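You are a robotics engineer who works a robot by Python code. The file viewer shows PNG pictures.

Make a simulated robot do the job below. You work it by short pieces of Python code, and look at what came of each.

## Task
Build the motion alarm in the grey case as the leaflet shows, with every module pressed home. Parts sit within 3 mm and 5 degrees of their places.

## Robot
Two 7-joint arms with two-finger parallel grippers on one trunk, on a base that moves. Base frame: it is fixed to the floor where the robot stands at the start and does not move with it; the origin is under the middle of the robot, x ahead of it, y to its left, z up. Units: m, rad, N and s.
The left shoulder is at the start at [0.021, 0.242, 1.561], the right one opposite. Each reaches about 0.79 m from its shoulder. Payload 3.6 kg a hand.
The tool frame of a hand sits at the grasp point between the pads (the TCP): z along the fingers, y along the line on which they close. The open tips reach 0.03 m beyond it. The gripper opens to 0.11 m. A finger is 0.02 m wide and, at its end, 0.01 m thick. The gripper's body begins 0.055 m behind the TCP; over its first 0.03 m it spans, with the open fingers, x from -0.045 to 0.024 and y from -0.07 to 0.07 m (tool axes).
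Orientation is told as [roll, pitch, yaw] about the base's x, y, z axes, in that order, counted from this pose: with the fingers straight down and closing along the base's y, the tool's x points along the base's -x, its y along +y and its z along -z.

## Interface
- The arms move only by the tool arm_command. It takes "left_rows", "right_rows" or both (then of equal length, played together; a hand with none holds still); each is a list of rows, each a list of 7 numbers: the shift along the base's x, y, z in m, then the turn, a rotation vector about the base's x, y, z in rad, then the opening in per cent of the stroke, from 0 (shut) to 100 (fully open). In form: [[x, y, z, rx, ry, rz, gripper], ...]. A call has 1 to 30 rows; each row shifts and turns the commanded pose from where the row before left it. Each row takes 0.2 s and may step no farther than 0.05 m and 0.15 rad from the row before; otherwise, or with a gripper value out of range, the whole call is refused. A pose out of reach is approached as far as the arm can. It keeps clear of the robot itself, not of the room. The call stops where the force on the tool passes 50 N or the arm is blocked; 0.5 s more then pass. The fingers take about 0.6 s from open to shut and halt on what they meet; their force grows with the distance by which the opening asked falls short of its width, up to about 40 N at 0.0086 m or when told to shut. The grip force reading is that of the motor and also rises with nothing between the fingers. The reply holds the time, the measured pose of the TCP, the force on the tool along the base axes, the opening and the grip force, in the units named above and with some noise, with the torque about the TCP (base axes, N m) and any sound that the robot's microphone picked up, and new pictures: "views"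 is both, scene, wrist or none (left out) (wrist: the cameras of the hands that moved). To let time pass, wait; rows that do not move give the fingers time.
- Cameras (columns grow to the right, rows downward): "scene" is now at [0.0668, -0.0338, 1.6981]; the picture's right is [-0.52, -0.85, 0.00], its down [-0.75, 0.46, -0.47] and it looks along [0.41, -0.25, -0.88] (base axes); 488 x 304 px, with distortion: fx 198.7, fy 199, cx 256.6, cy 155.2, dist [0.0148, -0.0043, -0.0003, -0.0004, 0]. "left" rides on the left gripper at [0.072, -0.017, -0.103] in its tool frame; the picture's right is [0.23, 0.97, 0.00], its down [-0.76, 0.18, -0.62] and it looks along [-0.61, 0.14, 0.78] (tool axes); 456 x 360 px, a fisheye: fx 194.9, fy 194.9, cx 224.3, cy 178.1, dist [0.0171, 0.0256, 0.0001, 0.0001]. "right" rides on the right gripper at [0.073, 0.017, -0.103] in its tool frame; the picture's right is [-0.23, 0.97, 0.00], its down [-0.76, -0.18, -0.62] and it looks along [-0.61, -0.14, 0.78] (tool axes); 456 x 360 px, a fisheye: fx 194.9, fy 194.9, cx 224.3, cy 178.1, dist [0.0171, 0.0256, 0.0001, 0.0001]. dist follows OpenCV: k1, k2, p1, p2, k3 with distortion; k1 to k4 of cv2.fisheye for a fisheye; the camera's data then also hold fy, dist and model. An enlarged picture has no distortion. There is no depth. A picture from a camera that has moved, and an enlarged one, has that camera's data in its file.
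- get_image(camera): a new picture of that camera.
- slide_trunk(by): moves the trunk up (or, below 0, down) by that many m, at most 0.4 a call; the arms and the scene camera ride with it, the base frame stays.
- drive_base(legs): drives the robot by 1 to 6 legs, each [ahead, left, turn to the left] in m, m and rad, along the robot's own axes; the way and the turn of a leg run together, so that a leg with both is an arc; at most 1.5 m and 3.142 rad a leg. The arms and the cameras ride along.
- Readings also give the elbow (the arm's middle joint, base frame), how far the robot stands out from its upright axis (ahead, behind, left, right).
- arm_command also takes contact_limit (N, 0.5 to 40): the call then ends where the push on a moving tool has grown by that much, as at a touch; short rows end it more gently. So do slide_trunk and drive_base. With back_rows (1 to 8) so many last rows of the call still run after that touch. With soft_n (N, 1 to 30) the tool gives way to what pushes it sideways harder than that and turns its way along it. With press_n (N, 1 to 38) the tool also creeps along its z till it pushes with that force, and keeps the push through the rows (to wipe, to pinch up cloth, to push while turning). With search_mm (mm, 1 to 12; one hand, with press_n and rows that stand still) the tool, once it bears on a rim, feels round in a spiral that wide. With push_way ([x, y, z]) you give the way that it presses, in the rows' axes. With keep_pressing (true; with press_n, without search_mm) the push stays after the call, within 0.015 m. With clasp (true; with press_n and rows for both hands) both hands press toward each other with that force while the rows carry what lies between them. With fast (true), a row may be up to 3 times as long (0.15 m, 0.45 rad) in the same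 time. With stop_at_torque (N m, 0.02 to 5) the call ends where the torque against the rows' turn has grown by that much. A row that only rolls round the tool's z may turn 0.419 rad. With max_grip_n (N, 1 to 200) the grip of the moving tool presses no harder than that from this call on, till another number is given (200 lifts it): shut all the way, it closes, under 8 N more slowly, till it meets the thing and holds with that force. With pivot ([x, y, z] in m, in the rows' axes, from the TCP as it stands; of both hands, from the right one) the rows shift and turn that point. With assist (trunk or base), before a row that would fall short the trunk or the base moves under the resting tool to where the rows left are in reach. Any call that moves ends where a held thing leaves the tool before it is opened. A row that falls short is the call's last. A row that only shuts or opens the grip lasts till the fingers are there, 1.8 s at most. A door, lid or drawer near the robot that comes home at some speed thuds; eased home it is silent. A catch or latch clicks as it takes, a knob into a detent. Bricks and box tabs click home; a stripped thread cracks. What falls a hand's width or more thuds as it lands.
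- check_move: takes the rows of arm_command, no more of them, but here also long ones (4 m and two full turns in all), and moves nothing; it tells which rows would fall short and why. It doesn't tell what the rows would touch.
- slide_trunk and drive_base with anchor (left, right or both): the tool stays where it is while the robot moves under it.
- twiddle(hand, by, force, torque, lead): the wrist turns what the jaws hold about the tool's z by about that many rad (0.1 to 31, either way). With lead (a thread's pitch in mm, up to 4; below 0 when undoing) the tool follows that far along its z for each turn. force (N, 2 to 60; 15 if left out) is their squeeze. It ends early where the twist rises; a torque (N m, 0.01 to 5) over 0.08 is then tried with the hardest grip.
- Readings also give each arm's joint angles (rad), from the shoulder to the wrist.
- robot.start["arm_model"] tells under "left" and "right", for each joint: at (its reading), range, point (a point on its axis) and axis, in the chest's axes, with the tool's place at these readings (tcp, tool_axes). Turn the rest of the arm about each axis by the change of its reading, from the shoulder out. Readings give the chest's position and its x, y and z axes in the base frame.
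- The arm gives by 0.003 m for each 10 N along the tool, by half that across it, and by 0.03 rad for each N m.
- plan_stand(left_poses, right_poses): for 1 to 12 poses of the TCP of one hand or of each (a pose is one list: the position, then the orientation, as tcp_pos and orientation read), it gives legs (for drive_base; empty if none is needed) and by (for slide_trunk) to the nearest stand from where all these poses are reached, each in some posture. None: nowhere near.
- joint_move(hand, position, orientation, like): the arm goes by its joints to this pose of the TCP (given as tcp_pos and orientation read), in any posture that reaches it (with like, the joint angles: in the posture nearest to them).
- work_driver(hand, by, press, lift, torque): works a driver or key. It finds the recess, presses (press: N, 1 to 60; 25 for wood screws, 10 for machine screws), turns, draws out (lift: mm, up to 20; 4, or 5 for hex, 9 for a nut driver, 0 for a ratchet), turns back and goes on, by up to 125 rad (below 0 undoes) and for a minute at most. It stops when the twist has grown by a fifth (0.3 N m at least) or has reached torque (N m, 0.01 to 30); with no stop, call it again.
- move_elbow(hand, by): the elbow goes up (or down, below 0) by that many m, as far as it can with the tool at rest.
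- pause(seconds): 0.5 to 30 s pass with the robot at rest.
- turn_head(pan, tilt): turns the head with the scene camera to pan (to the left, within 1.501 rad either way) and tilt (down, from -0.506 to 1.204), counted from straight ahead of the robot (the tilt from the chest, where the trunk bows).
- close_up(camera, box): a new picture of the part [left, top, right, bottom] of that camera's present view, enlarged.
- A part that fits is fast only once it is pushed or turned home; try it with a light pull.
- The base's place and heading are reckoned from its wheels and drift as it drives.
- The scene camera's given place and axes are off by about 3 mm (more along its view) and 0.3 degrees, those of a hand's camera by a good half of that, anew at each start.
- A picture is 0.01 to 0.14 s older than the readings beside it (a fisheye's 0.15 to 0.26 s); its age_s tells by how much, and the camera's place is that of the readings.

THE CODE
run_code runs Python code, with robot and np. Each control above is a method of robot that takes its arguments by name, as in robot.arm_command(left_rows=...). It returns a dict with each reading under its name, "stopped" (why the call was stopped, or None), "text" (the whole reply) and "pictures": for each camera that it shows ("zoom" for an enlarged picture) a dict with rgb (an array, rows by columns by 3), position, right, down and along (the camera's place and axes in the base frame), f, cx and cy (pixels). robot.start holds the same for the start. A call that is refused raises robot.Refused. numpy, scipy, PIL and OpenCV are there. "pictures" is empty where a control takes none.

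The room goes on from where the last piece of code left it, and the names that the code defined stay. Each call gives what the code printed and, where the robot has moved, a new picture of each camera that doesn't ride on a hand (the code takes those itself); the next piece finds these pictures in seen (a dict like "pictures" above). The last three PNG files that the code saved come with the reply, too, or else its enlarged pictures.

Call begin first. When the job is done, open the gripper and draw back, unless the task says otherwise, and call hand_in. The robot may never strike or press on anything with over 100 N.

Request:
begin()

```text
The code runs in /workdir/runs/start0.
time: 0.0
left_tcp_pos: [0.3465, 0.0456, 1.0699]
left_orientation: [-0.002, -0.001, 0.001]
left_wrist_force: [0.1, 0.2, -0.3]
left_wrist_torque: [0.01, 0.03, -0.01]
left_gripper_width: 0.1103
left_finger_force: 0.0
left_joint angles: [0.201, -0.058, -0.599, 1.473, 0.756, -2.054, 1.295]
left_elbow: [0.1095, 0.2089, 1.2599]
right_tcp_pos: [0.436, -0.3002, 1.1473]
right_orientation: [0.001, 0.0, -0.001]
right_wrist_force: [0.6, -0.7, -0.1]
right_wrist_torque: [-0.03, 0.0, 0.01]
right_gripper_width: 0.11
right_finger_force: 0.0
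right_joint angles: [0.398, -0.129, 0.342, 1.524, 2.007, 2.356, 1.916]
right_elbow: [0.1644, -0.2122, 1.2881]
trunk travel left (down, up): [-0.674, 0.089]
robot x, y, heading: [-0.0001, -0.0004, 0.002]
stands out: [0.492, 0.27, 0.302, 0.371]
chest position: [0.0007, -0.0, 1.5604]
chest axes: [[1.0, 0.0, -0.0023], [0.0, 1.0, 0.0001], [0.0023, -0.0001, 1.0]]
head pan, tilt: [-0.546, 1.075]
at 0 s; pictures: scene
```

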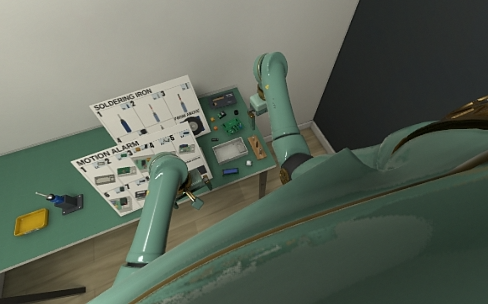

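```python
print(robot.start.keys())
print(robot.start['arm_model'])
r=robot.close_up(camera='scene', box=[60,60,290,230])
print(r['text'])
r=robot.close_up(camera='scene', box=[190,80,280,190])
r=robot.get_image(camera='left')
from PIL import Image
Image.fromarray(r['pictures']['left']['rgb']).save('l.png')
print(r['text'])
```

```text
dict_keys(['stopped', 'text', 'time', 'left_tcp_pos', 'left_orientation', 'left_wrist_force', 'left_wrist_torque', 'left_gripper_width', 'left_finger_force', 'left_joint angles', 'left_elbow', 'right_tcp_pos', 'right_orientation', 'right_wrist_force', 'right_wrist_torque', 'right_gripper_width', 'right_finger_force', 'right_joint angles', 'right_elbow', 'trunk travel left (down, up)', 'robot x, y, heading', 'stands out', 'chest position', 'chest axes', 'head pan, tilt', 'pictures', 'arm_model'])
{'left': {'at': [0.20141, -0.05812, -0.59778, 1.47253, 0.75625, -2.05495, 1.29556], 'range': [[-1.15192, 2.96706], [-0.40143, 2.56563], [-2.56563, 2.56563], [0.03491, 2.51327], [-2.86234, 2.86234], [-2.86234, 2.86234], [-3.00197, 3.00197]], 'point': [[0.0195, 0.1738, 0.0002], [0.0195, 0.2418, 0.0002], [0.0382, 0.2364, -0.0913], [0.1053, 0.2073, -0.2992], [0.1843, 0.1551, -0.3188], [0.3447, 0.0445, -0.2991], [0.3448, 0.0445, -0.3541]], 'axis': [[0.0, -1.0, 0.0001], [0.9797, 0.0, 0.2003], [-0.1999, 0.0582, 0.9781], [-0.561, -0.8252, -0.0656], [-0.819, 0.5648, -0.1008], [-0.8345, -0.2355, 0.4982], [-0.0023, 0.0, 1.0]], 'slides': [False, False, False, False, False, False, False], 'tcp': [0.3451, 0.0445, -0.4891], 'tool_axes': [[-1.0, -0.0002, -0.0023], [-0.0002, 1.0, 0.0], [0.0023, 0.0, -1.0]]}, 'right': {'at': [0.39828, -0.13003, 0.34191, 1.52385, 2.00765, 2.35637, 1.91602], 'range': [[-1.15192, 2.96706], [-0.40143, 2.56563], [-2.56563, 2.56563], [0.03491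, 2.51327], [-2.86234, 2.86234], [-2.86234, 2.86234], [-3.00197, 3.00197]], 'point': [[0.0195, -0.1736, 0.0003], [0.0195, -0.2416, 0.0003], [0.0555, -0.2295, -0.0853], [0.1654, -0.2109, -0.2753], [0.2585, -0.2367, -0.2764], [0.4352, -0.3006, -0.2211], [0.4354, -0.3006, -0.2761]], 'axis': [[0.0, -1.0, 0.0001], [-0.9216, 0.0, -0.3882], [0.3849, 0.1295, -0.9138], [-0.2616, -0.9342, -0.2426], [0.9022, -0.326, 0.2825], [0.8162, 0.2929, -0.498], [0.0026, 0.0, -1.0]], 'slides': [False, False, False, False, False, False, False], 'tcp': [0.4357, -0.3005, -0.4111], 'tool_axes': [[-1.0, 0.0002, -0.0026], [0.0002, 1.0, 0.0], [0.0026, 0.0, -1.0]]}}
1.82 times; it has an f, cx and cy of its own
taken
at 0 s; pictures: l.png
```

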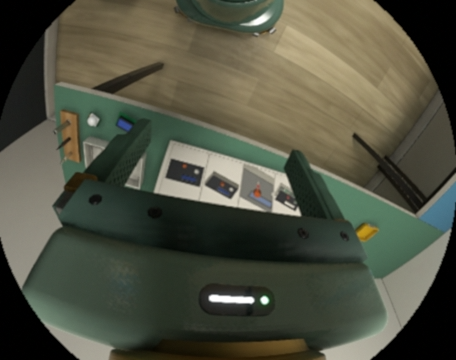

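```python
import cv2, json
from PIL import Image
def save(p,name,scale=1):
    im=Image.fromarray(p['rgb'])
    if scale!=1: im=im.resize((int(im.width*scale),int(im.height*scale)),Image.LANCZOS)
    im.save(name)
def zoom(cam,box,name):
    r=robot.close_up(camera=cam,box=box); p=r['pictures']['zoom']; save(p,name); 
    return p
z1=zoom('scene',[60,60,290,230],'z1.png')
z2=zoom('scene',[190,80,280,190],'z2.png')
print({k:(v if k!='rgb' else v.shape) for k,v in z2.items()})
print({k:(v if k!='rgb' else v.shape) for k,v in robot.start['pictures']['scene'].items()})
r=robot.get_image(camera='right'); save(r['pictures']['right'],'r.png',2)
print({k:(v if k!='rgb' else v.shape) for k,v in r['pictures']['right'].items()})
```

```text
{'position': array([ 0.0668, -0.0338,  1.6981]), 'right': array([-5.194e-01, -8.545e-01,  1.000e-04]), 'down': array([-0.7521,  0.4571, -0.4747]), 'along': array([ 0.4056, -0.2467, -0.8801]), 'f': 558.8, 'cx': 304.3, 'cy': 210.5, 'age_s': 0.021, 'rgb': (308, 488, 3)}
{'position': array([ 0.0668, -0.0338,  1.6981]), 'right': array([-5.194e-01, -8.545e-01,  1.000e-04]), 'down': array([-0.7521,  0.4571, -0.4747]), 'along': array([ 0.4056, -0.2467, -0.8801]), 'f': 198.7, 'cx': 256.6, 'cy': 155.2, 'fy': 199.0, 'dist': array([ 0.0148, -0.0043, -0.0003, -0.0004,  0.    ]), 'model': 'radial', 'age_s': 0.021, 'rgb': (304, 488, 3)}
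{'position': array([ 0.3629, -0.2829,  1.2505]), 'right': array([2.280e-01, 9.737e-01, 6.000e-04]), 'down': array([ 0.762 , -0.1788,  0.6225]), 'along': array([ 0.6062, -0.1414, -0.7827]), 'f': 194.9, 'cx': 224.3, 'cy': 178.1, 'fy': 194.9, 'dist': array([0.0171, 0.0256, 0.0001, 0.0001]), 'model': 'fisheye', 'age_s': 0.174, 'rgb': (360, 456, 3)}
at 0 s; pictures: z1.png, z2.png, r.png
```

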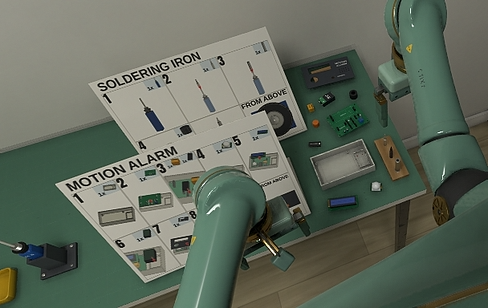

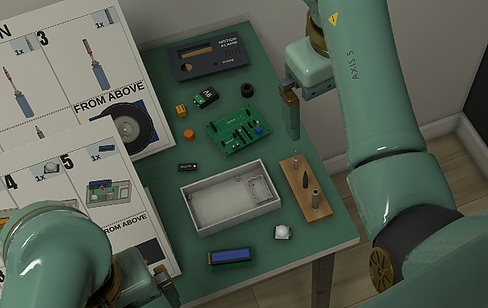

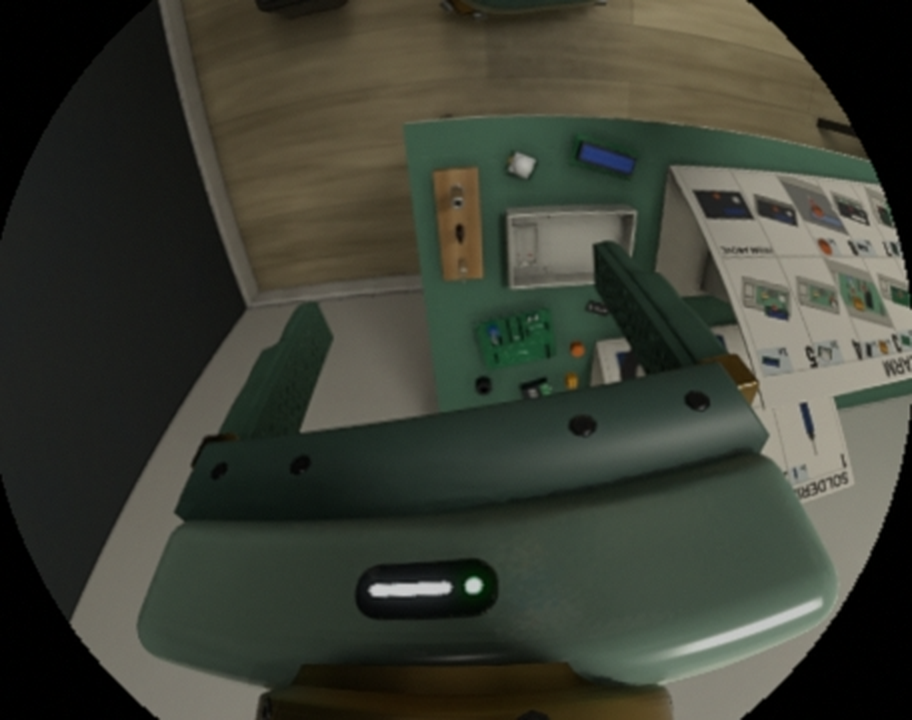

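```python
def ray(p,u,v):
    f=p['f']; fy=p.get('fy',f)
    m=p.get('model')
    if m=='fisheye':
        K=np.array([[f,0,p['cx']],[0,fy,p['cy']],[0,0,1.]])
        xd=(u-p['cx'])/f; yd=(v-p['cy'])/fy
        td=np.hypot(xd,yd); th=td; k=p['dist']
        for _ in range(20):
            th=td/(1+k[0]*th**2+k[1]*th**4+k[2]*th**6+k[3]*th**8)
        s=np.sin(th)/td if td>1e-9 else 1
        d=np.array([xd*s,yd*s,np.cos(th)])
    elif m=='radial':
        K=np.array([[f,0,p['cx']],[0,fy,p['cy']],[0,0,1.]])
        x,y=cv2.undistortPoints(np.array([[[u,v]]],float),K,np.array(p['dist'],float))[0,0]
        d=np.array([x,y,1.])
    else:
        d=np.array([(u-p['cx'])/f,(v-p['cy'])/fy,1.])
    w=d[0]*np.array(p['right'])+d[1]*np.array(p['down'])+d[2]*np.array(p['along'])
    return np.array(p['position']), w/np.linalg.norm(w)
def proj(p,X):
    X=np.atleast_2d(np.array(X,float))-p['position']
    c=np.stack([X@p['right'],X@p['down'],X@p['along']],1)
    f=p['f']; fy=p.get('fy',f); m=p.get('model')
    if m=='fisheye':
        r=np.hypot(c[:,0],c[:,1]); th=np.arctan2(r,c[:,2]); k=p['dist']
        td=th*(1+k[0]*th**2+k[1]*th**4+k[2]*th**6+k[3]*th**8)
        x=c[:,0]/np.maximum(r,1e-12)*td; y=c[:,1]/np.maximum(r,1e-12)*td
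    else:
        x=c[:,0]/c[:,2]; y=c[:,1]/c[:,2]
        if m=='radial':
            k1,k2,p1,p2,k3=p['dist']; r2=x*x+y*y; g=1+k1*r2+k2*r2**2+k3*r2**3
            x,y=x*g+2*p1*x*y+p2*(r2+2*x*x), y*g+p1*(r2+2*y*y)+2*p2*x*y
    return np.stack([x*f+p['cx'],y*fy+p['cy']],1)
def onz(p,u,v,z):
    o,d=ray(p,u,v); return o+d*(z-o[2])/d[2]
def tri(*obs):
    A=np.zeros((3,3)); b=np.zeros(3); R=[]
    for p,u,v in obs:
        o,d=ray(p,u,v); M=np.eye(3)-np.outer(d,d); A+=M; b+=M@o; R.append((o,M))
    X=np.linalg.solve(A,b)
    return X, [round(float(np.linalg.norm(M@(X-o)))*1000,1) for o,M in R]
np.set_printoptions(precision=4,suppress=True)
pr=r['pictures']['right']
print('table corner',tri((z2,360,237),(pr,405/2,124/2)))
print('orange',tri((z2,189,134),(pr,577/2,349/2)))
print('buzzer',tri((z2,247,89),(pr,483/2,385/2)))
print('pir',tri((z2,282,231),(pr,521/2,164/2)))
print('leaflet corner',tri((z2,181,273),(pr,671/2,167/2)))
print('sold top-left',tri((z1,89,84),(pr,853/2,484/2)))
```

```text
table corner (array([ 0.3851, -0.3395,  0.8005]), [3.3, 3.3])
orange (array([ 0.7301, -0.177 ,  0.8173]), [1.7, 1.7])
buzzer (array([ 0.7669, -0.3243,  0.8194]), [3.3, 3.3])
pir (array([ 0.4548, -0.2245,  0.8245]), [0.1, 0.1])
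leaflet corner (array([ 0.4825, -0.0401,  0.8113]), [1.2, 1.2])
sold top-left (array([0.9158, 0.2602, 1.0629]), [0.4, 0.4])
at 0 s; pictures: none, as the robot has not moved
```

```python
from scipy.spatial.transform import Rotation as Rot
S={}
def upd(r):
    for k,v in r.items():
        if k not in('pictures','text'): S[k]=v
    return r
upd(robot.start)
rows=[[-0.005,0.04,0.01,0,0,0,100]]*9
print(robot.check_move(left_rows=rows)['text'])
r=upd(robot.arm_command(left_rows=rows)); print(r['text'])
r=upd(robot.turn_head(pan=0.1,tilt=0.95)); print(r['text'])
```

```text
every row is in reach
time: 2.3
left_tcp_pos: [0.2988, 0.4043, 1.1622]
left_orientation: [-0.003, 0.001, -0.003]
left_wrist_force: [-0.6, -0.1, -0.1]
left_wrist_torque: [0.02, 0.02, -0.03]
left_gripper_width: 0.1103
left_finger_force: 0.0
left_joint angles: [-0.131, 0.545, 0.169, 1.957, 1.463, -2.354, 0.942]
left_elbow: [0.0134, 0.4095, 1.2958]
right_tcp_pos: [0.4359, -0.3, 1.1472]
right_orientation: [0.001, 0.0, -0.001]
right_wrist_force: [-0.5, 0.3, -0.4]
right_wrist_torque: [0.0, 0.01, -0.05]
right_gripper_width: 0.11
right_finger_force: 0.1
right_joint angles: [0.398, -0.131, 0.344, 1.522, 2.009, 2.354, 1.916]
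right_elbow: [0.1644, -0.2122, 1.2881]
left joints allow a turn about the tool's z of: [4.014, -2.618]
trunk travel left (down, up): [-0.674, 0.089]
robot x, y, heading: [-0.0001, -0.0004, 0.002]
stands out: [0.492, 0.27, 0.475, 0.37]
chest position: [0.0013, 0.0013, 1.5611]
chest axes: [[1.0, 0.0, -0.0023], [0.0, 1.0, -0.0003], [0.0023, 0.0003, 1.0]]
head pan, tilt: [-0.546, 1.075]
time: 3.7
left_tcp_pos: [0.2987, 0.404, 1.1622]
left_orientation: [-0.001, 0.001, 0.0]
left_wrist_force: [-0.2, -0.1, 0.4]
left_wrist_torque: [-0.03, -0.02, -0.03]
left_gripper_width: 0.1103
left_finger_force: 0.1
left_joint angles: [-0.129, 0.543, 0.168, 1.958, 1.459, -2.356, 0.944]
left_elbow: [0.0134, 0.4095, 1.2958]
right_tcp_pos: [0.4358, -0.3001, 1.1472]
right_orientation: [0.001, 0.0, -0.001]
right_wrist_force: [-0.1, 0.3, 0.5]
right_wrist_torque: [0.01, 0.01, 0.0]
right_gripper_width: 0.11
right_finger_force: 0.1
right_joint angles: [0.398, -0.131, 0.342, 1.522, 2.009, 2.354, 1.916]
right_elbow: [0.1644, -0.2122, 1.2881]
trunk travel left (down, up): [-0.674, 0.089]
robot x, y, heading: [-0.0001, -0.0004, 0.002]
stands out: [0.492, 0.27, 0.475, 0.371]
chest position: [0.0012, 0.001, 1.5611]
chest axes: [[1.0, 0.0, -0.0022], [0.0, 1.0, -0.0001], [0.0022, 0.0001, 1.0]]
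head pan, tilt: [0.099, 0.949]
at 4 s; pictures: scene
```

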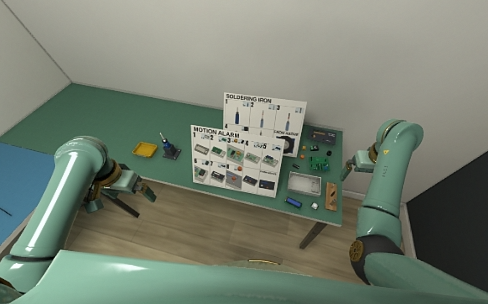

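```python
def zoom(cam,box,name,scale=2):
    r=robot.close_up(camera=cam,box=box); p=r['pictures']['zoom']; save(p,name,scale); 
    return p
a=zoom('scene',[185,120,290,200],'z1.png')
a=zoom('scene',[185,122,245,162],'z2.png')
a=zoom('scene',[228,130,288,172],'z3.png')
```

```text
at 4 s; pictures: z1.png, z2.png, z3.png
```

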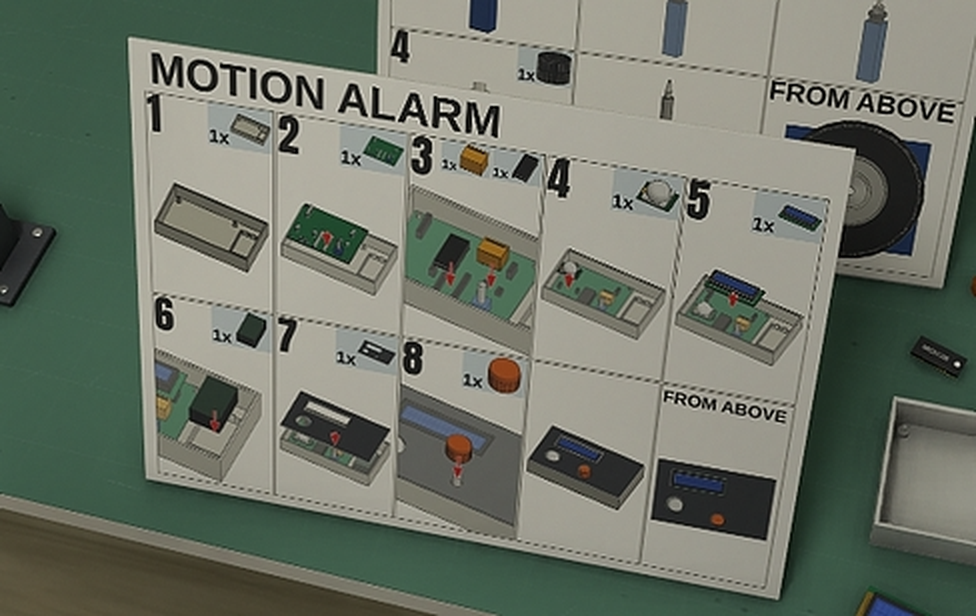

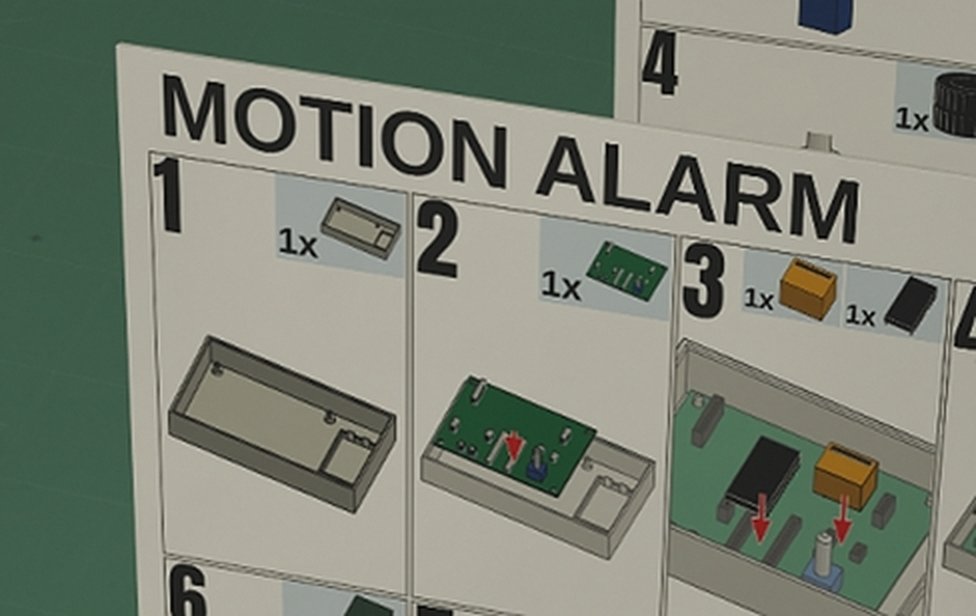

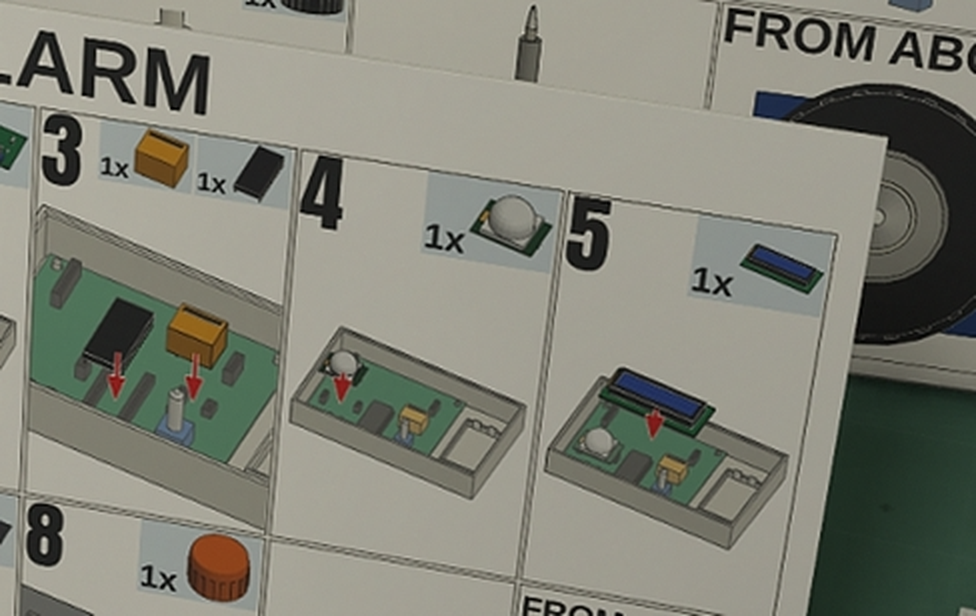

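```python
a=zoom('scene',[190,150,245,192],'z1.png')
a=zoom('scene',[228,160,283,200],'z2.png')
a=zoom('scene',[275,125,350,215],'z3.png')
```

```text
at 4 s; pictures: z1.png, z2.png, z3.png
```

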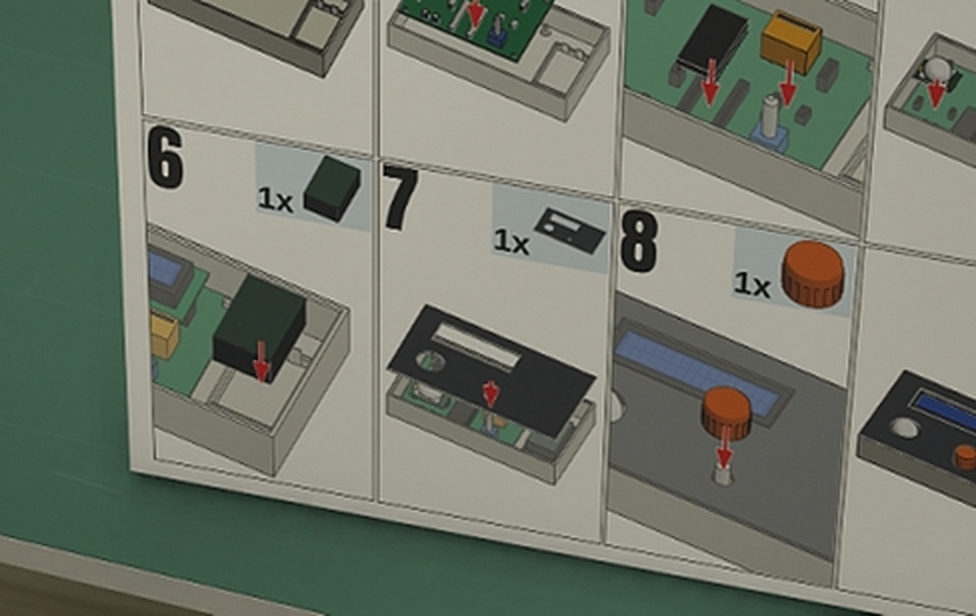

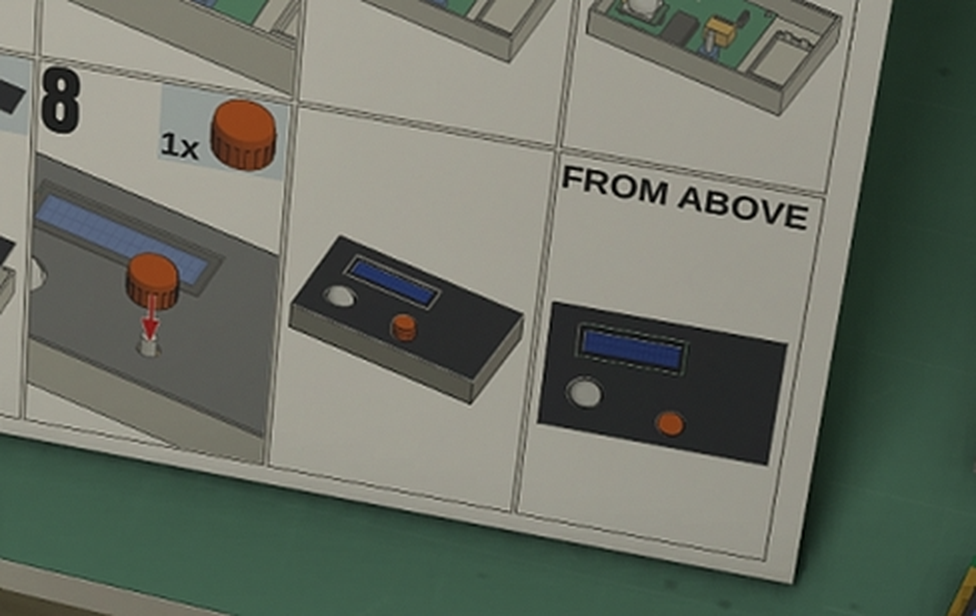

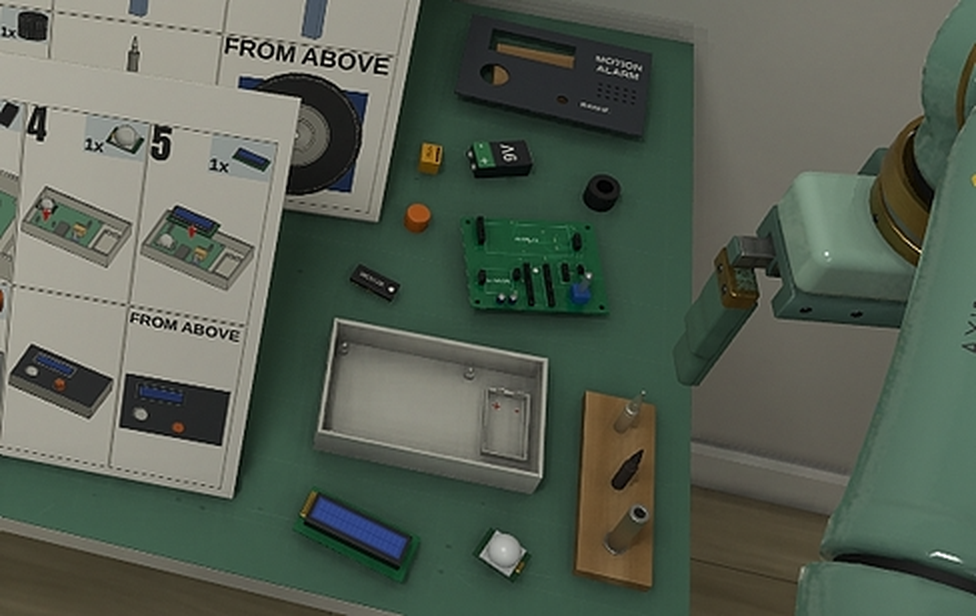

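```python
print(robot.plan_stand(right_poses=[[0.55,-0.2,0.82,0,0,0],[0.87,-0.28,0.82,0,0,0],[0.45,-0.2,0.82,0,0,0],[0.55,-0.2,0.82,0,0,1.57]])['text'])
r=upd(robot.slide_trunk(by=-0.2,anchor='both')); print(r['text'])
```

```text
legs: [[0.3, 0.0, 0.0], [0.0, 0.0, 0.524]]
by: -0.3
time: 5.7
left_tcp_pos: [0.2997, 0.4045, 1.1622]
left_orientation: [-0.001, 0.001, 0.0]
left_wrist_force: [0.3, 0.1, -0.4]
left_wrist_torque: [0.0, 0.02, -0.02]
left_gripper_width: 0.1103
left_finger_force: 0.0
left_joint angles: [-0.099, 0.785, 0.136, 2.105, 1.843, -2.496, 1.281]
left_elbow: [0.0294, 0.4636, 1.2731]
right_tcp_pos: [0.4354, -0.3017, 1.149]
right_orientation: [0.002, -0.001, -0.001]
right_wrist_force: [-0.5, -0.9, -0.4]
right_wrist_torque: [0.01, -0.01, -0.02]
right_gripper_width: 0.11
right_finger_force: 0.0
right_joint angles: [0.485, -0.168, 0.36, 1.682, 1.492, 2.869, 1.414]
right_elbow: [0.1888, -0.2023, 1.228]
right hand out of reach, approached as far as the arm can: row 1
trunk travel left (down, up): [-0.602, 0.161]
robot x, y, heading: [-0.0001, -0.0004, 0.002]
stands out: [0.486, 0.27, 0.539, 0.371]
chest position: [0.003, -0.0, 1.4887]
chest axes: [[1.0, 0.0, -0.0069], [0.0, 1.0, 0.0002], [0.0069, -0.0002, 1.0]]
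head pan, tilt: [0.099, 0.949]
at 6 s; pictures: scene
```

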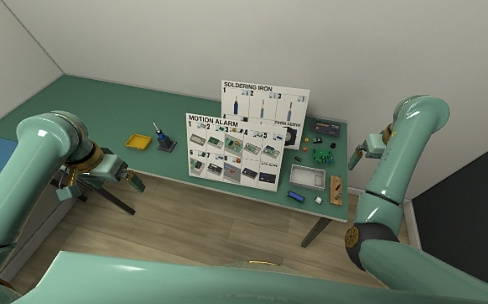

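```python
r=upd(robot.turn_head(pan=-0.3,tilt=0.9))
p=r['pictures']['scene']
print(proj(p,[[0.4,0,0.8],[0.4,-0.36,0.8],[0.92,-0.4,0.8],[0.92,-0.1,0.8]]))
uv=proj(p,[[0.4,0,0.8],[0.4,-0.36,0.8],[0.95,-0.42,0.8],[0.95,-0.1,0.8]])
box=[int(uv[:,0].min()),int(uv[:,1].min()),int(uv[:,0].max()),int(uv[:,1].max())]
zs=zoom('scene',box,'z1.png')
def ortho(p,x0,x1,y0,y1,z,res=0.0005,name=None,grid=0.05):
    # picture: up = +x, left = +y
    xs=np.arange(x1,x0,-res); ys=np.arange(y1,y0,-res)
    X,Y=np.meshgrid(xs,ys,indexing='ij')
    uv=proj(p,np.stack([X.ravel(),Y.ravel(),np.full(X.size,z)],1)).astype(np.float32)
    im=cv2.remap(p['rgb'],uv[:,0].reshape(X.shape),uv[:,1].reshape(X.shape),cv2.INTER_CUBIC)
    raw=im.copy()
    if grid:
        for g in np.arange(np.ceil(x0/grid)*grid,x1,grid):
            i=int(round((x1-g)/res)); cv2.line(im,(0,i),(12,i),(255,255,0),1); cv2.putText(im,'%.3f'%g,(14,i+4),0,0.4,(255,255,0),1)
            for h in np.arange(np.ceil(y0/grid)*grid,y1,grid):
                j=int(round((y1-h)/res)); cv2.drawMarker(im,(j,i),(255,255,0),cv2.MARKER_CROSS,5,1)
        for h in np.arange(np.ceil(y0/grid)*grid,y1,grid):
            j=int(round((y1-h)/res)); cv2.line(im,(j,0),(j,12),(255,255,0),1); cv2.putText(im,'%.3f'%h,(j-22,24),0,0.4,(255,255,0),1)
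    if name: Image.fromarray(im).save(name)
    return raw
ortho(zs,0.36,1.0,-0.48,0.05,0.805,0.0006,'o1.png');
```

```text
[[229.6284 224.5231]
 [307.1787 201.1805]
 [275.3566 124.3581]
 [227.4049 134.6977]]
at 7 s; pictures: scene, z1.png, o1.png
```

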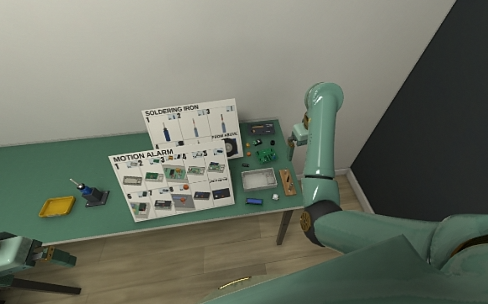

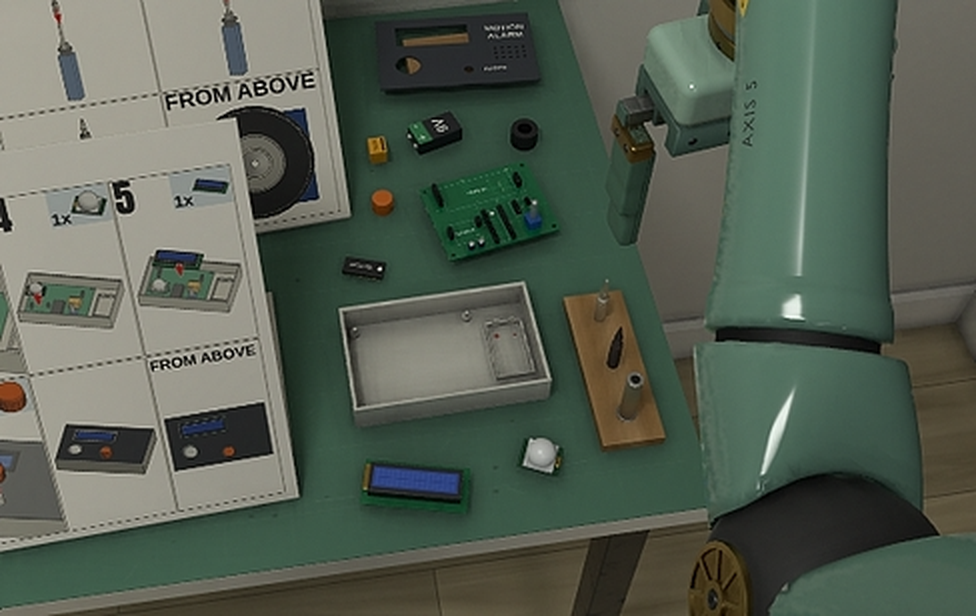

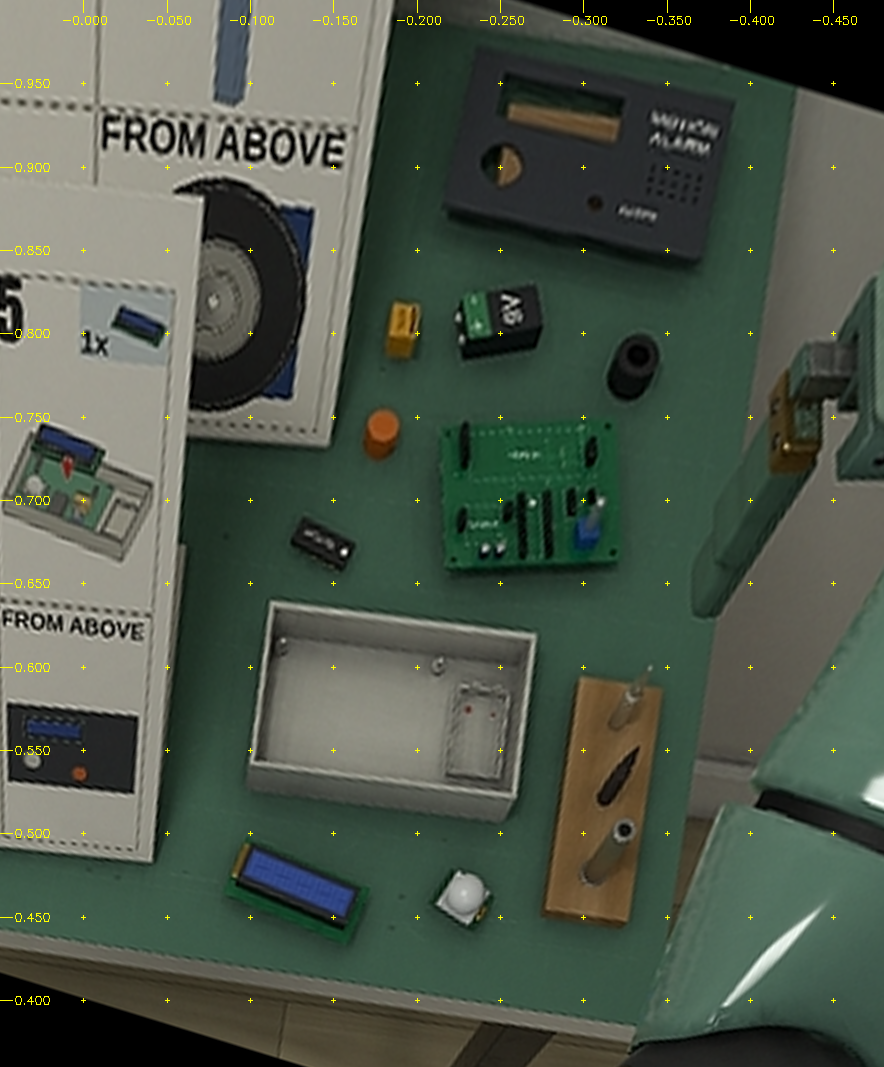

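```python
R0=np.diag([-1.,1,-1])
def pos(h='right'): return np.array(S[h+'_tcp_pos'])
def rotm(h='right'): return Rot.from_euler('xyz',S[h+'_orientation']).as_matrix()
G={'left':100,'right':100}
def mkrows(h,P=None,rpy=None,g=None,step=0.04,rstep=0.12,n=None,frm=None):
    p0=pos(h) if frm is None else np.array(frm[0]); r0=rotm(h) if frm is None else Rot.from_euler('xyz',frm[1]).as_matrix()
    d=np.zeros(3) if P is None else np.array(P,float)-p0
    rv=np.zeros(3) if rpy is None else Rot.from_matrix(Rot.from_euler('xyz',rpy).as_matrix()@r0.T).as_rotvec()
    if n is None: n=int(max(1,np.ceil(np.linalg.norm(d)/step),np.ceil(np.linalg.norm(rv)/rstep)))
    if g is None: g=G[h]
    return [[*map(float,d/n),*map(float,rv/n),float(g)] for _ in range(n)]
def brief(r,h='right'):
    extra=[l for l in r['text'].split('\n') if not any(l.startswith(k) for k in ('time','left_','right_','trunk travel','robot x','stands out','chest','head pan','left joints allow','right joints allow'))]
    print(h,'pos',np.array(r[h+'_tcp_pos']),'rpy',r[h+'_orientation'],'F',r[h+'_wrist_force'],'T',r[h+'_wrist_torque'],'w',r[h+'_gripper_width'],'gf',r[h+'_finger_force'],'| stop:',r['stopped'],extra)
def cmd(h,rows,quiet=False,**kw):
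    r=upd(robot.arm_command(**{h+'_rows':rows},**kw)); G[h]=rows[-1][6]
    if not quiet: brief(r,h)
    return r
def go(h,P=None,rpy=None,g=None,step=0.04,rstep=0.12,quiet=False,**kw):
    rows=mkrows(h,P,rpy,g,step,rstep)
    while len(rows)>30:
        r=cmd(h,rows[:30],True,**kw); rows=rows[30:]
        if r['stopped']: brief(r,h); return r
    return cmd(h,rows,quiet,**kw)
go('right',[0.44,-0.30,1.0],[0,0,0])
go('left',[0.25,0.42,0.98],[0,0,0])
r=upd(robot.slide_trunk(by=-0.12,anchor='both')); print(r['text'])
```

```text
right pos [ 0.4421 -0.3013  0.9995] rpy [0.001, 0.004, 0.0] F [-0.1, -0.9, 0.0] T [0.01, -0.01, 0.02] w 0.11 gf 0.0 | stop: None []
left pos [0.2485 0.4203 0.978 ] rpy [-0.001, 0.003, 0.0] F [-0.8, 0.0, -0.1] T [0.01, 0.02, 0.03] w 0.1103 gf 0.0 | stop: None []
time: 12.0
left_tcp_pos: [0.2491, 0.4185, 0.9801]
left_orientation: [-0.001, 0.001, 0.0]
left_wrist_force: [-0.3, 0.2, 0.3]
left_wrist_torque: [0.03, -0.01, 0.0]
left_gripper_width: 0.1103
left_finger_force: 0.0
left_joint angles: [-0.354, 0.604, 0.304, 2.119, 1.492, -2.255, 0.899]
left_elbow: [-0.0393, 0.426, 1.1259]
right_tcp_pos: [0.4425, -0.3015, 1.0]
right_orientation: [0.0, -0.003, 0.0]
right_wrist_force: [0.0, 1.2, 0.6]
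right_wrist_torque: [-0.01, -0.01, 0.0]
right_gripper_width: 0.11
right_finger_force: 0.0
right_joint angles: [0.445, -0.12, 0.314, 1.642, 1.784, 2.649, 1.684]
right_elbow: [0.1816, -0.2117, 1.097]
trunk travel left (down, up): [-0.482, 0.281]
robot x, y, heading: [-0.0001, -0.0004, 0.002]
stands out: [0.491, 0.27, 0.494, 0.371]
chest position: [0.0123, 0.0008, 1.37]
chest axes: [[0.9994, 0.0, -0.0332], [0.0, 1.0, -0.0001], [0.0332, 0.0001, 0.9994]]
head pan, tilt: [-0.298, 0.899]
at 12 s; pictures: scene
```

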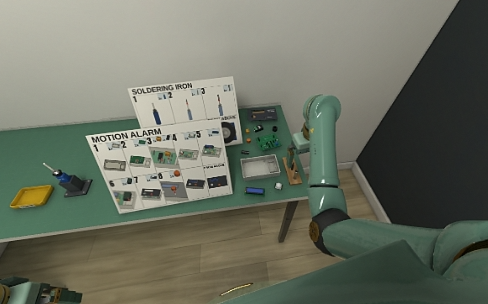

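```python
AM=robot.start['arm_model']
def fk(h,q,cp=None,ca=None,full=False):
    m=AM[h]; R=np.eye(3); t=np.zeros(3); pts=[]; axs=[]
    for i in range(7):
        p=np.array(m['point'][i]); a=np.array(m['axis'][i]); a=a/np.linalg.norm(a)
        pts.append(R@p+t); axs.append(R@a)
        Ri=Rot.from_rotvec(a*(q[i]-m['at'][i])).as_matrix()
        t=R@(p-Ri@p)+t; R=R@Ri
    tcp=R@np.array(m['tcp'])+t; T=R@np.array(m['tool_axes']).T
    cp=np.array(S['chest position']) if cp is None else np.array(cp); C=(np.array(S['chest axes']) if ca is None else np.array(ca)).T
    if full: return C@tcp+cp, C@T, np.array(pts)@C.T+cp, np.array(axs)@C.T
    return C@tcp+cp, C@T
print(fk('right',S['right_joint angles']),S['right_tcp_pos'])
from scipy.optimize import least_squares
def ik(h,P,rpy,q0,cp=None,ca=None,margin=0.05):
    Rt=Rot.from_euler('xyz',rpy).as_matrix()@R0; rg=np.array(AM[h]['range'])
    def f(q):
        p,T=fk(h,q,cp,ca)
        return np.r_[(p-P)*10,Rot.from_matrix(T@Rt.T).as_rotvec(),0.003*(q-q0)]
    s=least_squares(f,np.clip(q0,rg[:,0]+margin+1e-3,rg[:,1]-margin-1e-3),bounds=(rg[:,0]+margin,rg[:,1]-margin),max_nfev=60)
    return s.x,np.linalg.norm(s.fun[:3])/10,np.linalg.norm(s.fun[3:6])
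def img(cam,name=None,scale=2):
    r=robot.get_image(camera=cam); p=r['pictures'][cam]
    if name: save(p,name,scale)
    return p
img('left','l.png');img('right','r.png');
```

```text
(array([ 0.4416, -0.3002,  0.9986]), array([[-1.    , -0.0005,  0.0006],
       [-0.0005,  1.    , -0.0002],
       [-0.0006, -0.0002, -1.    ]])) [0.4425, -0.3015, 1.0]
at 12 s; pictures: l.png, r.png
```

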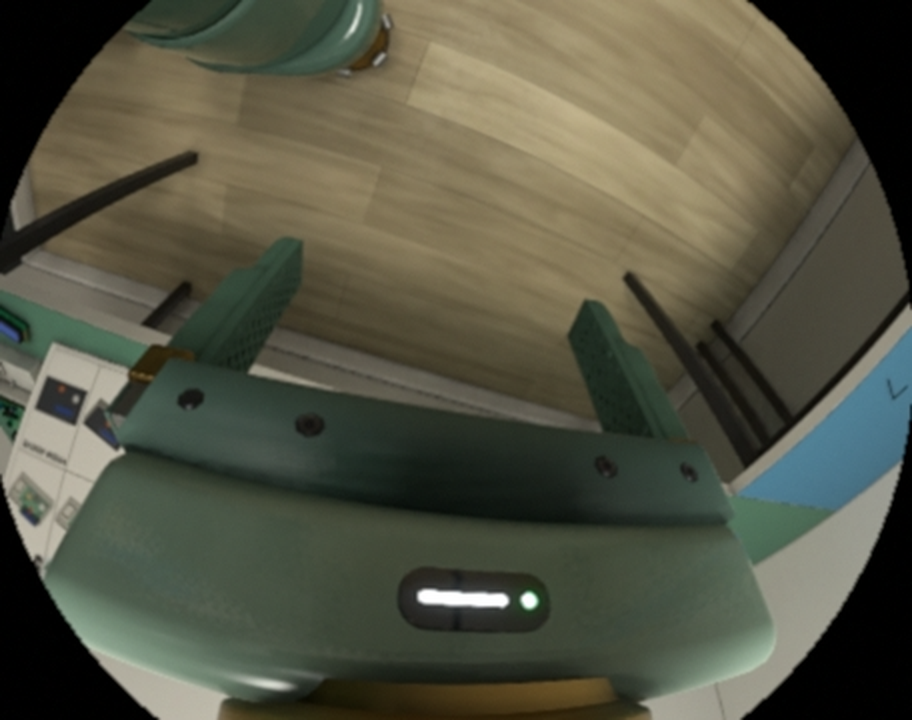

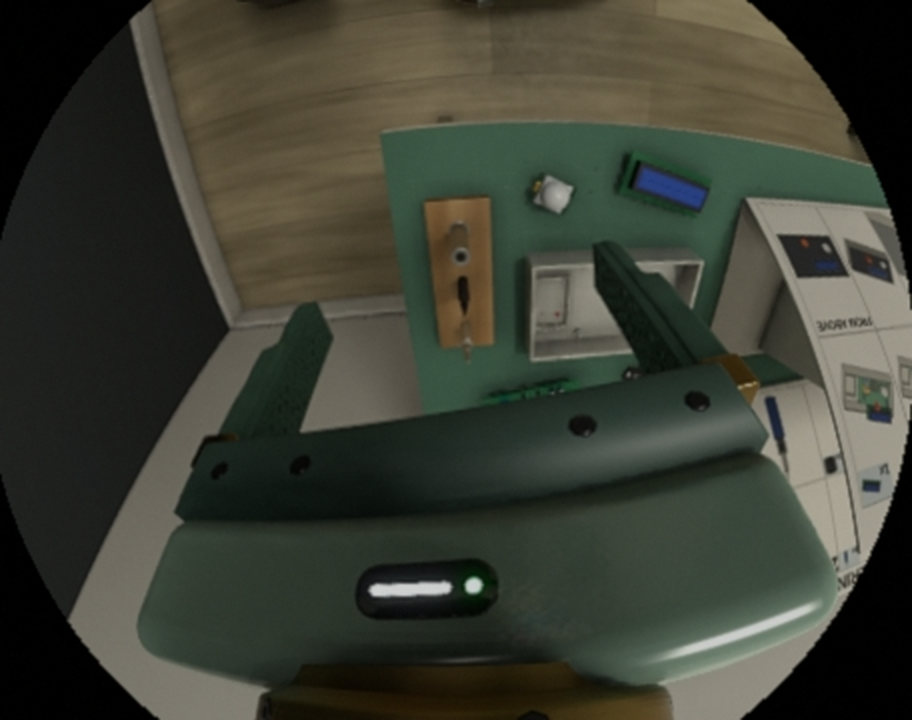

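```python
rows=mkrows('left',[0.25,0.42,0.95],[-0.9,0.0,0])
print(robot.check_move(left_rows=rows)['text'])
cmd('left',rows)
pl=img('left','l.png');
```

```text
every row is in reach
left pos [0.2489 0.4194 0.947 ] rpy [-0.898, -0.003, 0.002] F [-0.4, -0.1, -0.3] T [-0.03, -0.01, 0.03] w 0.1103 gf 0.1 | stop: None []
at 14 s; pictures: scene, l.png
```

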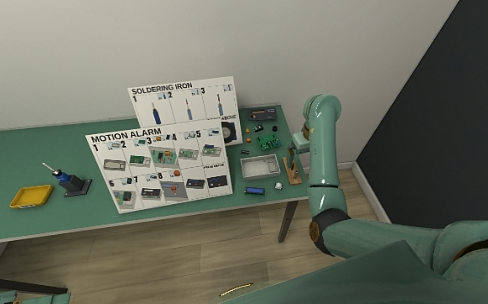

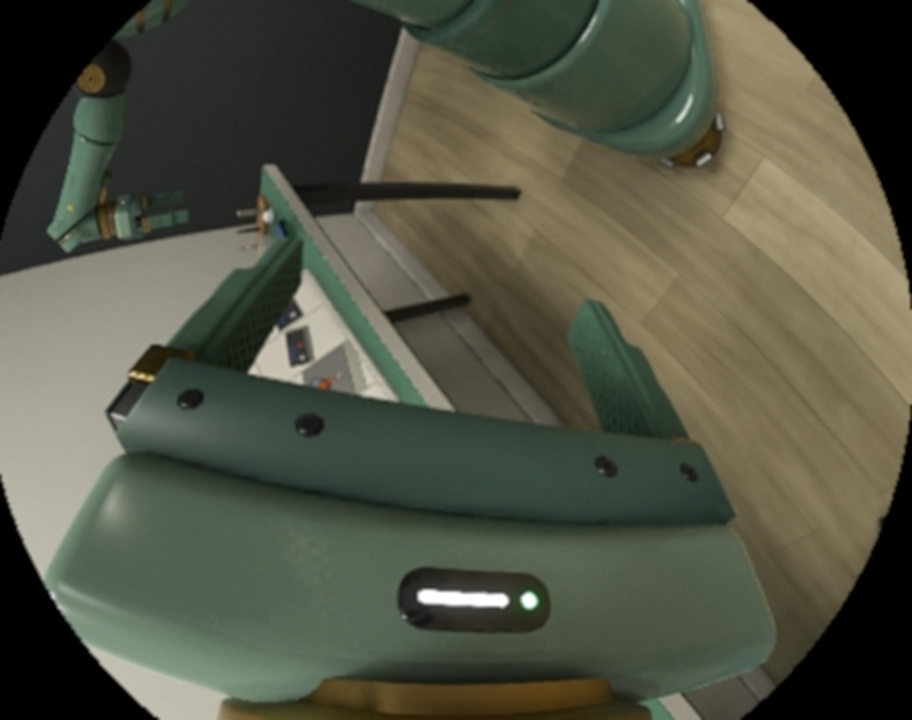

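```python
def ony(p,u,v,y):
    o,d=ray(p,u,v); return o+d*(y-o[1])/d[1]
for u,v in [(355,0),(410,30),(470,72),(530,115),(590,142),(650,155)]:
    print(ony(pl,u/2,v/2,0.0))
go('left',[0.22,0.42,0.98],[0,0,0])
q0=np.array(S['right_joint angles'])
tests=[([0.55,-0.17,0.82],-0.12),([0.55,-0.17,0.92],-0.12),([0.55,-0.17,0.82],1.45),([0.55,-0.17,0.82],-1.69),([0.45,-0.22,0.82],-0.6),([0.45,-0.22,0.92],-0.6),([0.46,-0.12,0.82],-0.4),([0.87,-0.29,0.83],-0.2),([0.87,-0.29,0.83],1.4),([0.87,-0.29,0.83],-1.77),([0.87,-0.29,0.9],-1.77),([0.79,-0.19,0.82],0)]
for bx,by,cz in [(0.1,0,1.3),(0.2,0,1.3),(0.2,0,1.22),(0.25,0,1.3),(0.25,0.1,1.3),(0.3,0,1.3)]:
    out=[]
    for P,yw in tests:
        q,e,er=ik('right',np.array(P),[0,0,yw],q0,cp=[bx+0.02,by,cz],ca=S['chest axes'])
        out.append('%d'%(e*1000+er*100))
    print(bx,by,cz,out)
```

```text
[0.0854 0.     0.8063]
[0.1062 0.     0.7221]
[0.142  0.     0.6042]
[0.184  0.     0.4418]
[0.2008 0.     0.2147]
[ 0.177   0.     -0.1299]
left pos [0.2215 0.422  0.9824] rpy [0.001, 0.0, 0.002] F [-0.4, 0.3, -1.0] T [0.01, -0.01, 0.0] w 0.1103 gf 0.0 | stop: None []
0.1 0 1.3 ['0', '0', '0', '101', '0', '0', '0', '157', '157', '169', '143', '90']
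0.2 0 1.3 ['0', '0', '0', '76', '0', '0', '0', '68', '69', '95', '89', '15']
0.2 0 1.22 ['0', '31', '0', '55', '0', '51', '0', '42', '42', '89', '89', '0']
0.25 0 1.3 ['0', '0', '0', '70', '0', '5', '0', '31', '31', '76', '74', '0']
0.25 0.1 1.3 ['0', '0', '0', '46', '0', '0', '0', '43', '43', '80', '74', '0']
0.3 0 1.3 ['0', '0', '0', '69', '0', '31', '0', '0', '0', '61', '60', '0']
at 16 s; pictures: scene
```

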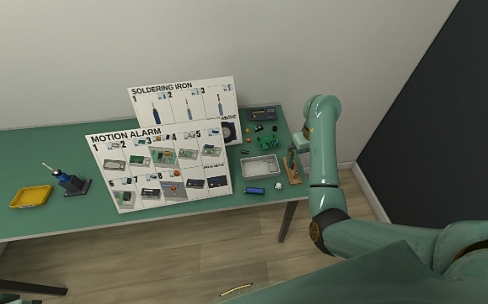

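```python
tests=[([0.55,-0.17,0.82],-0.12),([0.55,-0.17,0.92],-0.12),([0.55,-0.17,0.82],1.45),([0.55,-0.17,0.9],1.45),([0.55,-0.17,0.82],-1.69),([0.45,-0.22,0.82],-0.6),([0.45,-0.22,0.92],-0.6),([0.46,-0.12,0.82],-0.4),([0.46,-0.12,0.82],1.2),([0.87,-0.29,0.83],-0.2),([0.87,-0.29,0.83],1.4),([0.87,-0.29,0.9],1.4),([0.79,-0.19,0.82],0)]
CA=np.array(S['chest axes'])
for bx,by,hd,cz in [(0.2,0,0.4,1.3),(0.2,0,0.4,1.37),(0.2,0,0.6,1.3),(0.23,0,0.3,1.3),(0.23,-0.05,0.4,1.3),(0.22,-0.1,0.5,1.3)]:
    out=[]; Rz=Rot.from_euler('z',hd).as_matrix()
    for P,yw in tests:
        q,e,er=ik('right',np.array(P),[0,0,yw],q0,cp=np.array([bx,by,cz])+Rz@[0.025,0,0],ca=CA@Rz.T)
        out.append('%d'%(e*1000+er*100))
    print(bx,by,hd,cz,out)
print(r['text'])
```

```text
0.2 0 0.4 1.3 ['0', '0', '0', '0', '57', '0', '32', '5', '0', '4', '4', '0', '0']
0.2 0 0.4 1.37 ['0', '0', '0', '0', '17', '8', '0', '16', '0', '33', '33', '4', '0']
0.2 0 0.6 1.3 ['0', '0', '0', '0', '52', '12', '42', '15', '0', '0', '0', '0', '0']
0.23 0 0.3 1.3 ['0', '0', '0', '0', '62', '0', '36', '6', '0', '0', '0', '0', '0']
0.23 -0.05 0.4 1.3 ['0', '0', '0', '0', '79', '17', '42', '21', '0', '0', '0', '0', '0']
0.22 -0.1 0.5 1.3 ['0', '0', '0', '0', '94', '30', '36', '33', '0', '0', '0', '0', '0']
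time: 12.0
left_tcp_pos: [0.2491, 0.4185, 0.9801]
left_orientation: [-0.001, 0.001, 0.0]
left_wrist_force: [-0.3, 0.2, 0.3]
left_wrist_torque: [0.03, -0.01, 0.0]
left_gripper_width: 0.1103
left_finger_force: 0.0
left_joint angles: [-0.354, 0.604, 0.304, 2.119, 1.492, -2.255, 0.899]
left_elbow: [-0.0393, 0.426, 1.1259]
right_tcp_pos: [0.4425, -0.3015, 1.0]
right_orientation: [0.0, -0.003, 0.0]
right_wrist_force: [0.0, 1.2, 0.6]
right_wrist_torque: [-0.01, -0.01, 0.0]
right_gripper_width: 0.11
right_finger_force: 0.0
right_joint angles: [0.445, -0.12, 0.314, 1.642, 1.784, 2.649, 1.684]
right_elbow: [0.1816, -0.2117, 1.097]
trunk travel left (down, up): [-0.482, 0.281]
robot x, y, heading: [-0.0001, -0.0004, 0.002]
stands out: [0.491, 0.27, 0.494, 0.371]
chest position: [0.0123, 0.0008, 1.37]
chest axes: [[0.9994, 0.0, -0.0332], [0.0, 1.0, -0.0001], [0.0332, 0.0001, 0.9994]]
head pan, tilt: [-0.298, 0.899]
at 16 s; pictures: none, as the robot has not moved
```

```python
go('right',[0.33,-0.40,1.0],[0,0,-0.3])
r=upd(robot.drive_base(legs=[[0.19,0,0],[0,0,0.3]])); print(r['text'])
r=upd(robot.turn_head(pan=-0.35,tilt=1.0))
```

```text
right pos [ 0.3302 -0.4008  0.9993] rpy [0.001, -0.003, -0.295] F [-0.1, 0.9, -0.3] T [0.02, 0.0, 0.01] w 0.11 gf 0.0 | stop: None []
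time: 20.7
left_tcp_pos: [0.2836, 0.4678, 0.9823]
left_orientation: [-0.001, 0.001, 0.298]
left_wrist_force: [0.5, -0.4, -0.4]
left_wrist_torque: [0.02, 0.04, -0.01]
left_gripper_width: 0.1103
left_finger_force: 0.0
left_joint angles: [-0.461, 0.576, 0.386, 2.189, 1.501, -2.246, 0.867]
left_elbow: [0.0105, 0.3826, 1.1302]
right_tcp_pos: [0.6271, -0.2887, 0.9991]
right_orientation: [0.0, -0.002, 0.002]
right_wrist_force: [0.2, 0.0, 0.3]
right_wrist_torque: [-0.02, 0.0, -0.05]
right_gripper_width: 0.11
right_finger_force: 0.1
right_joint angles: [0.34, -0.182, 0.724, 1.965, 1.499, 2.826, 1.316]
right_elbow: [0.3957, -0.1534, 1.0777]
trunk travel left (down, up): [-0.483, 0.28]
robot x, y, heading: [0.1945, -0.001, 0.294]
stands out: [0.388, 0.32, 0.493, 0.47]
chest position: [0.2062, 0.0031, 1.37]
chest axes: [[0.9564, 0.2901, -0.0336], [-0.2902, 0.957, 0.0001], [0.0321, 0.0096, 0.9994]]
head pan, tilt: [-0.298, 0.899]
at 22 s; pictures: scene
```

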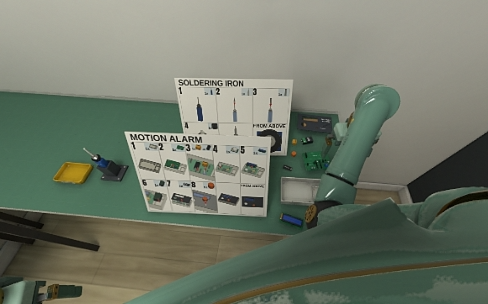

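```python
za=zoom('scene',[130,135,215,190],'z1.png')
zb=zoom('scene',[185,138,275,190],'z2.png')
zc=zoom('scene',[135,170,220,220],'z3.png')
ps=seen['scene']
print('alarm top right',tri((ps,271,138),(zs,239/2,119/2)))
print('alarm bottom right',tri((ps,267,217),(zs,298/2,497/2)))
print('sold top right',tri((ps,293.5,81),(z1,268,26)))
print('sold bottom right',tri((ps,286,156),(zs,350/2,217/2)))
```

```text
alarm top right (array([ 0.6391, -0.0588,  1.0561]), [0.5, 0.5])
alarm bottom right (array([ 0.4834, -0.0427,  0.8039]), [2.1, 2.1])
sold top right (array([ 0.9192, -0.171 ,  1.0349]), [0.9, 0.9])
sold bottom right (array([ 0.7406, -0.1487,  0.7925]), [0.2, 0.2])
at 22 s; pictures: z1.png, z2.png, z3.png
```

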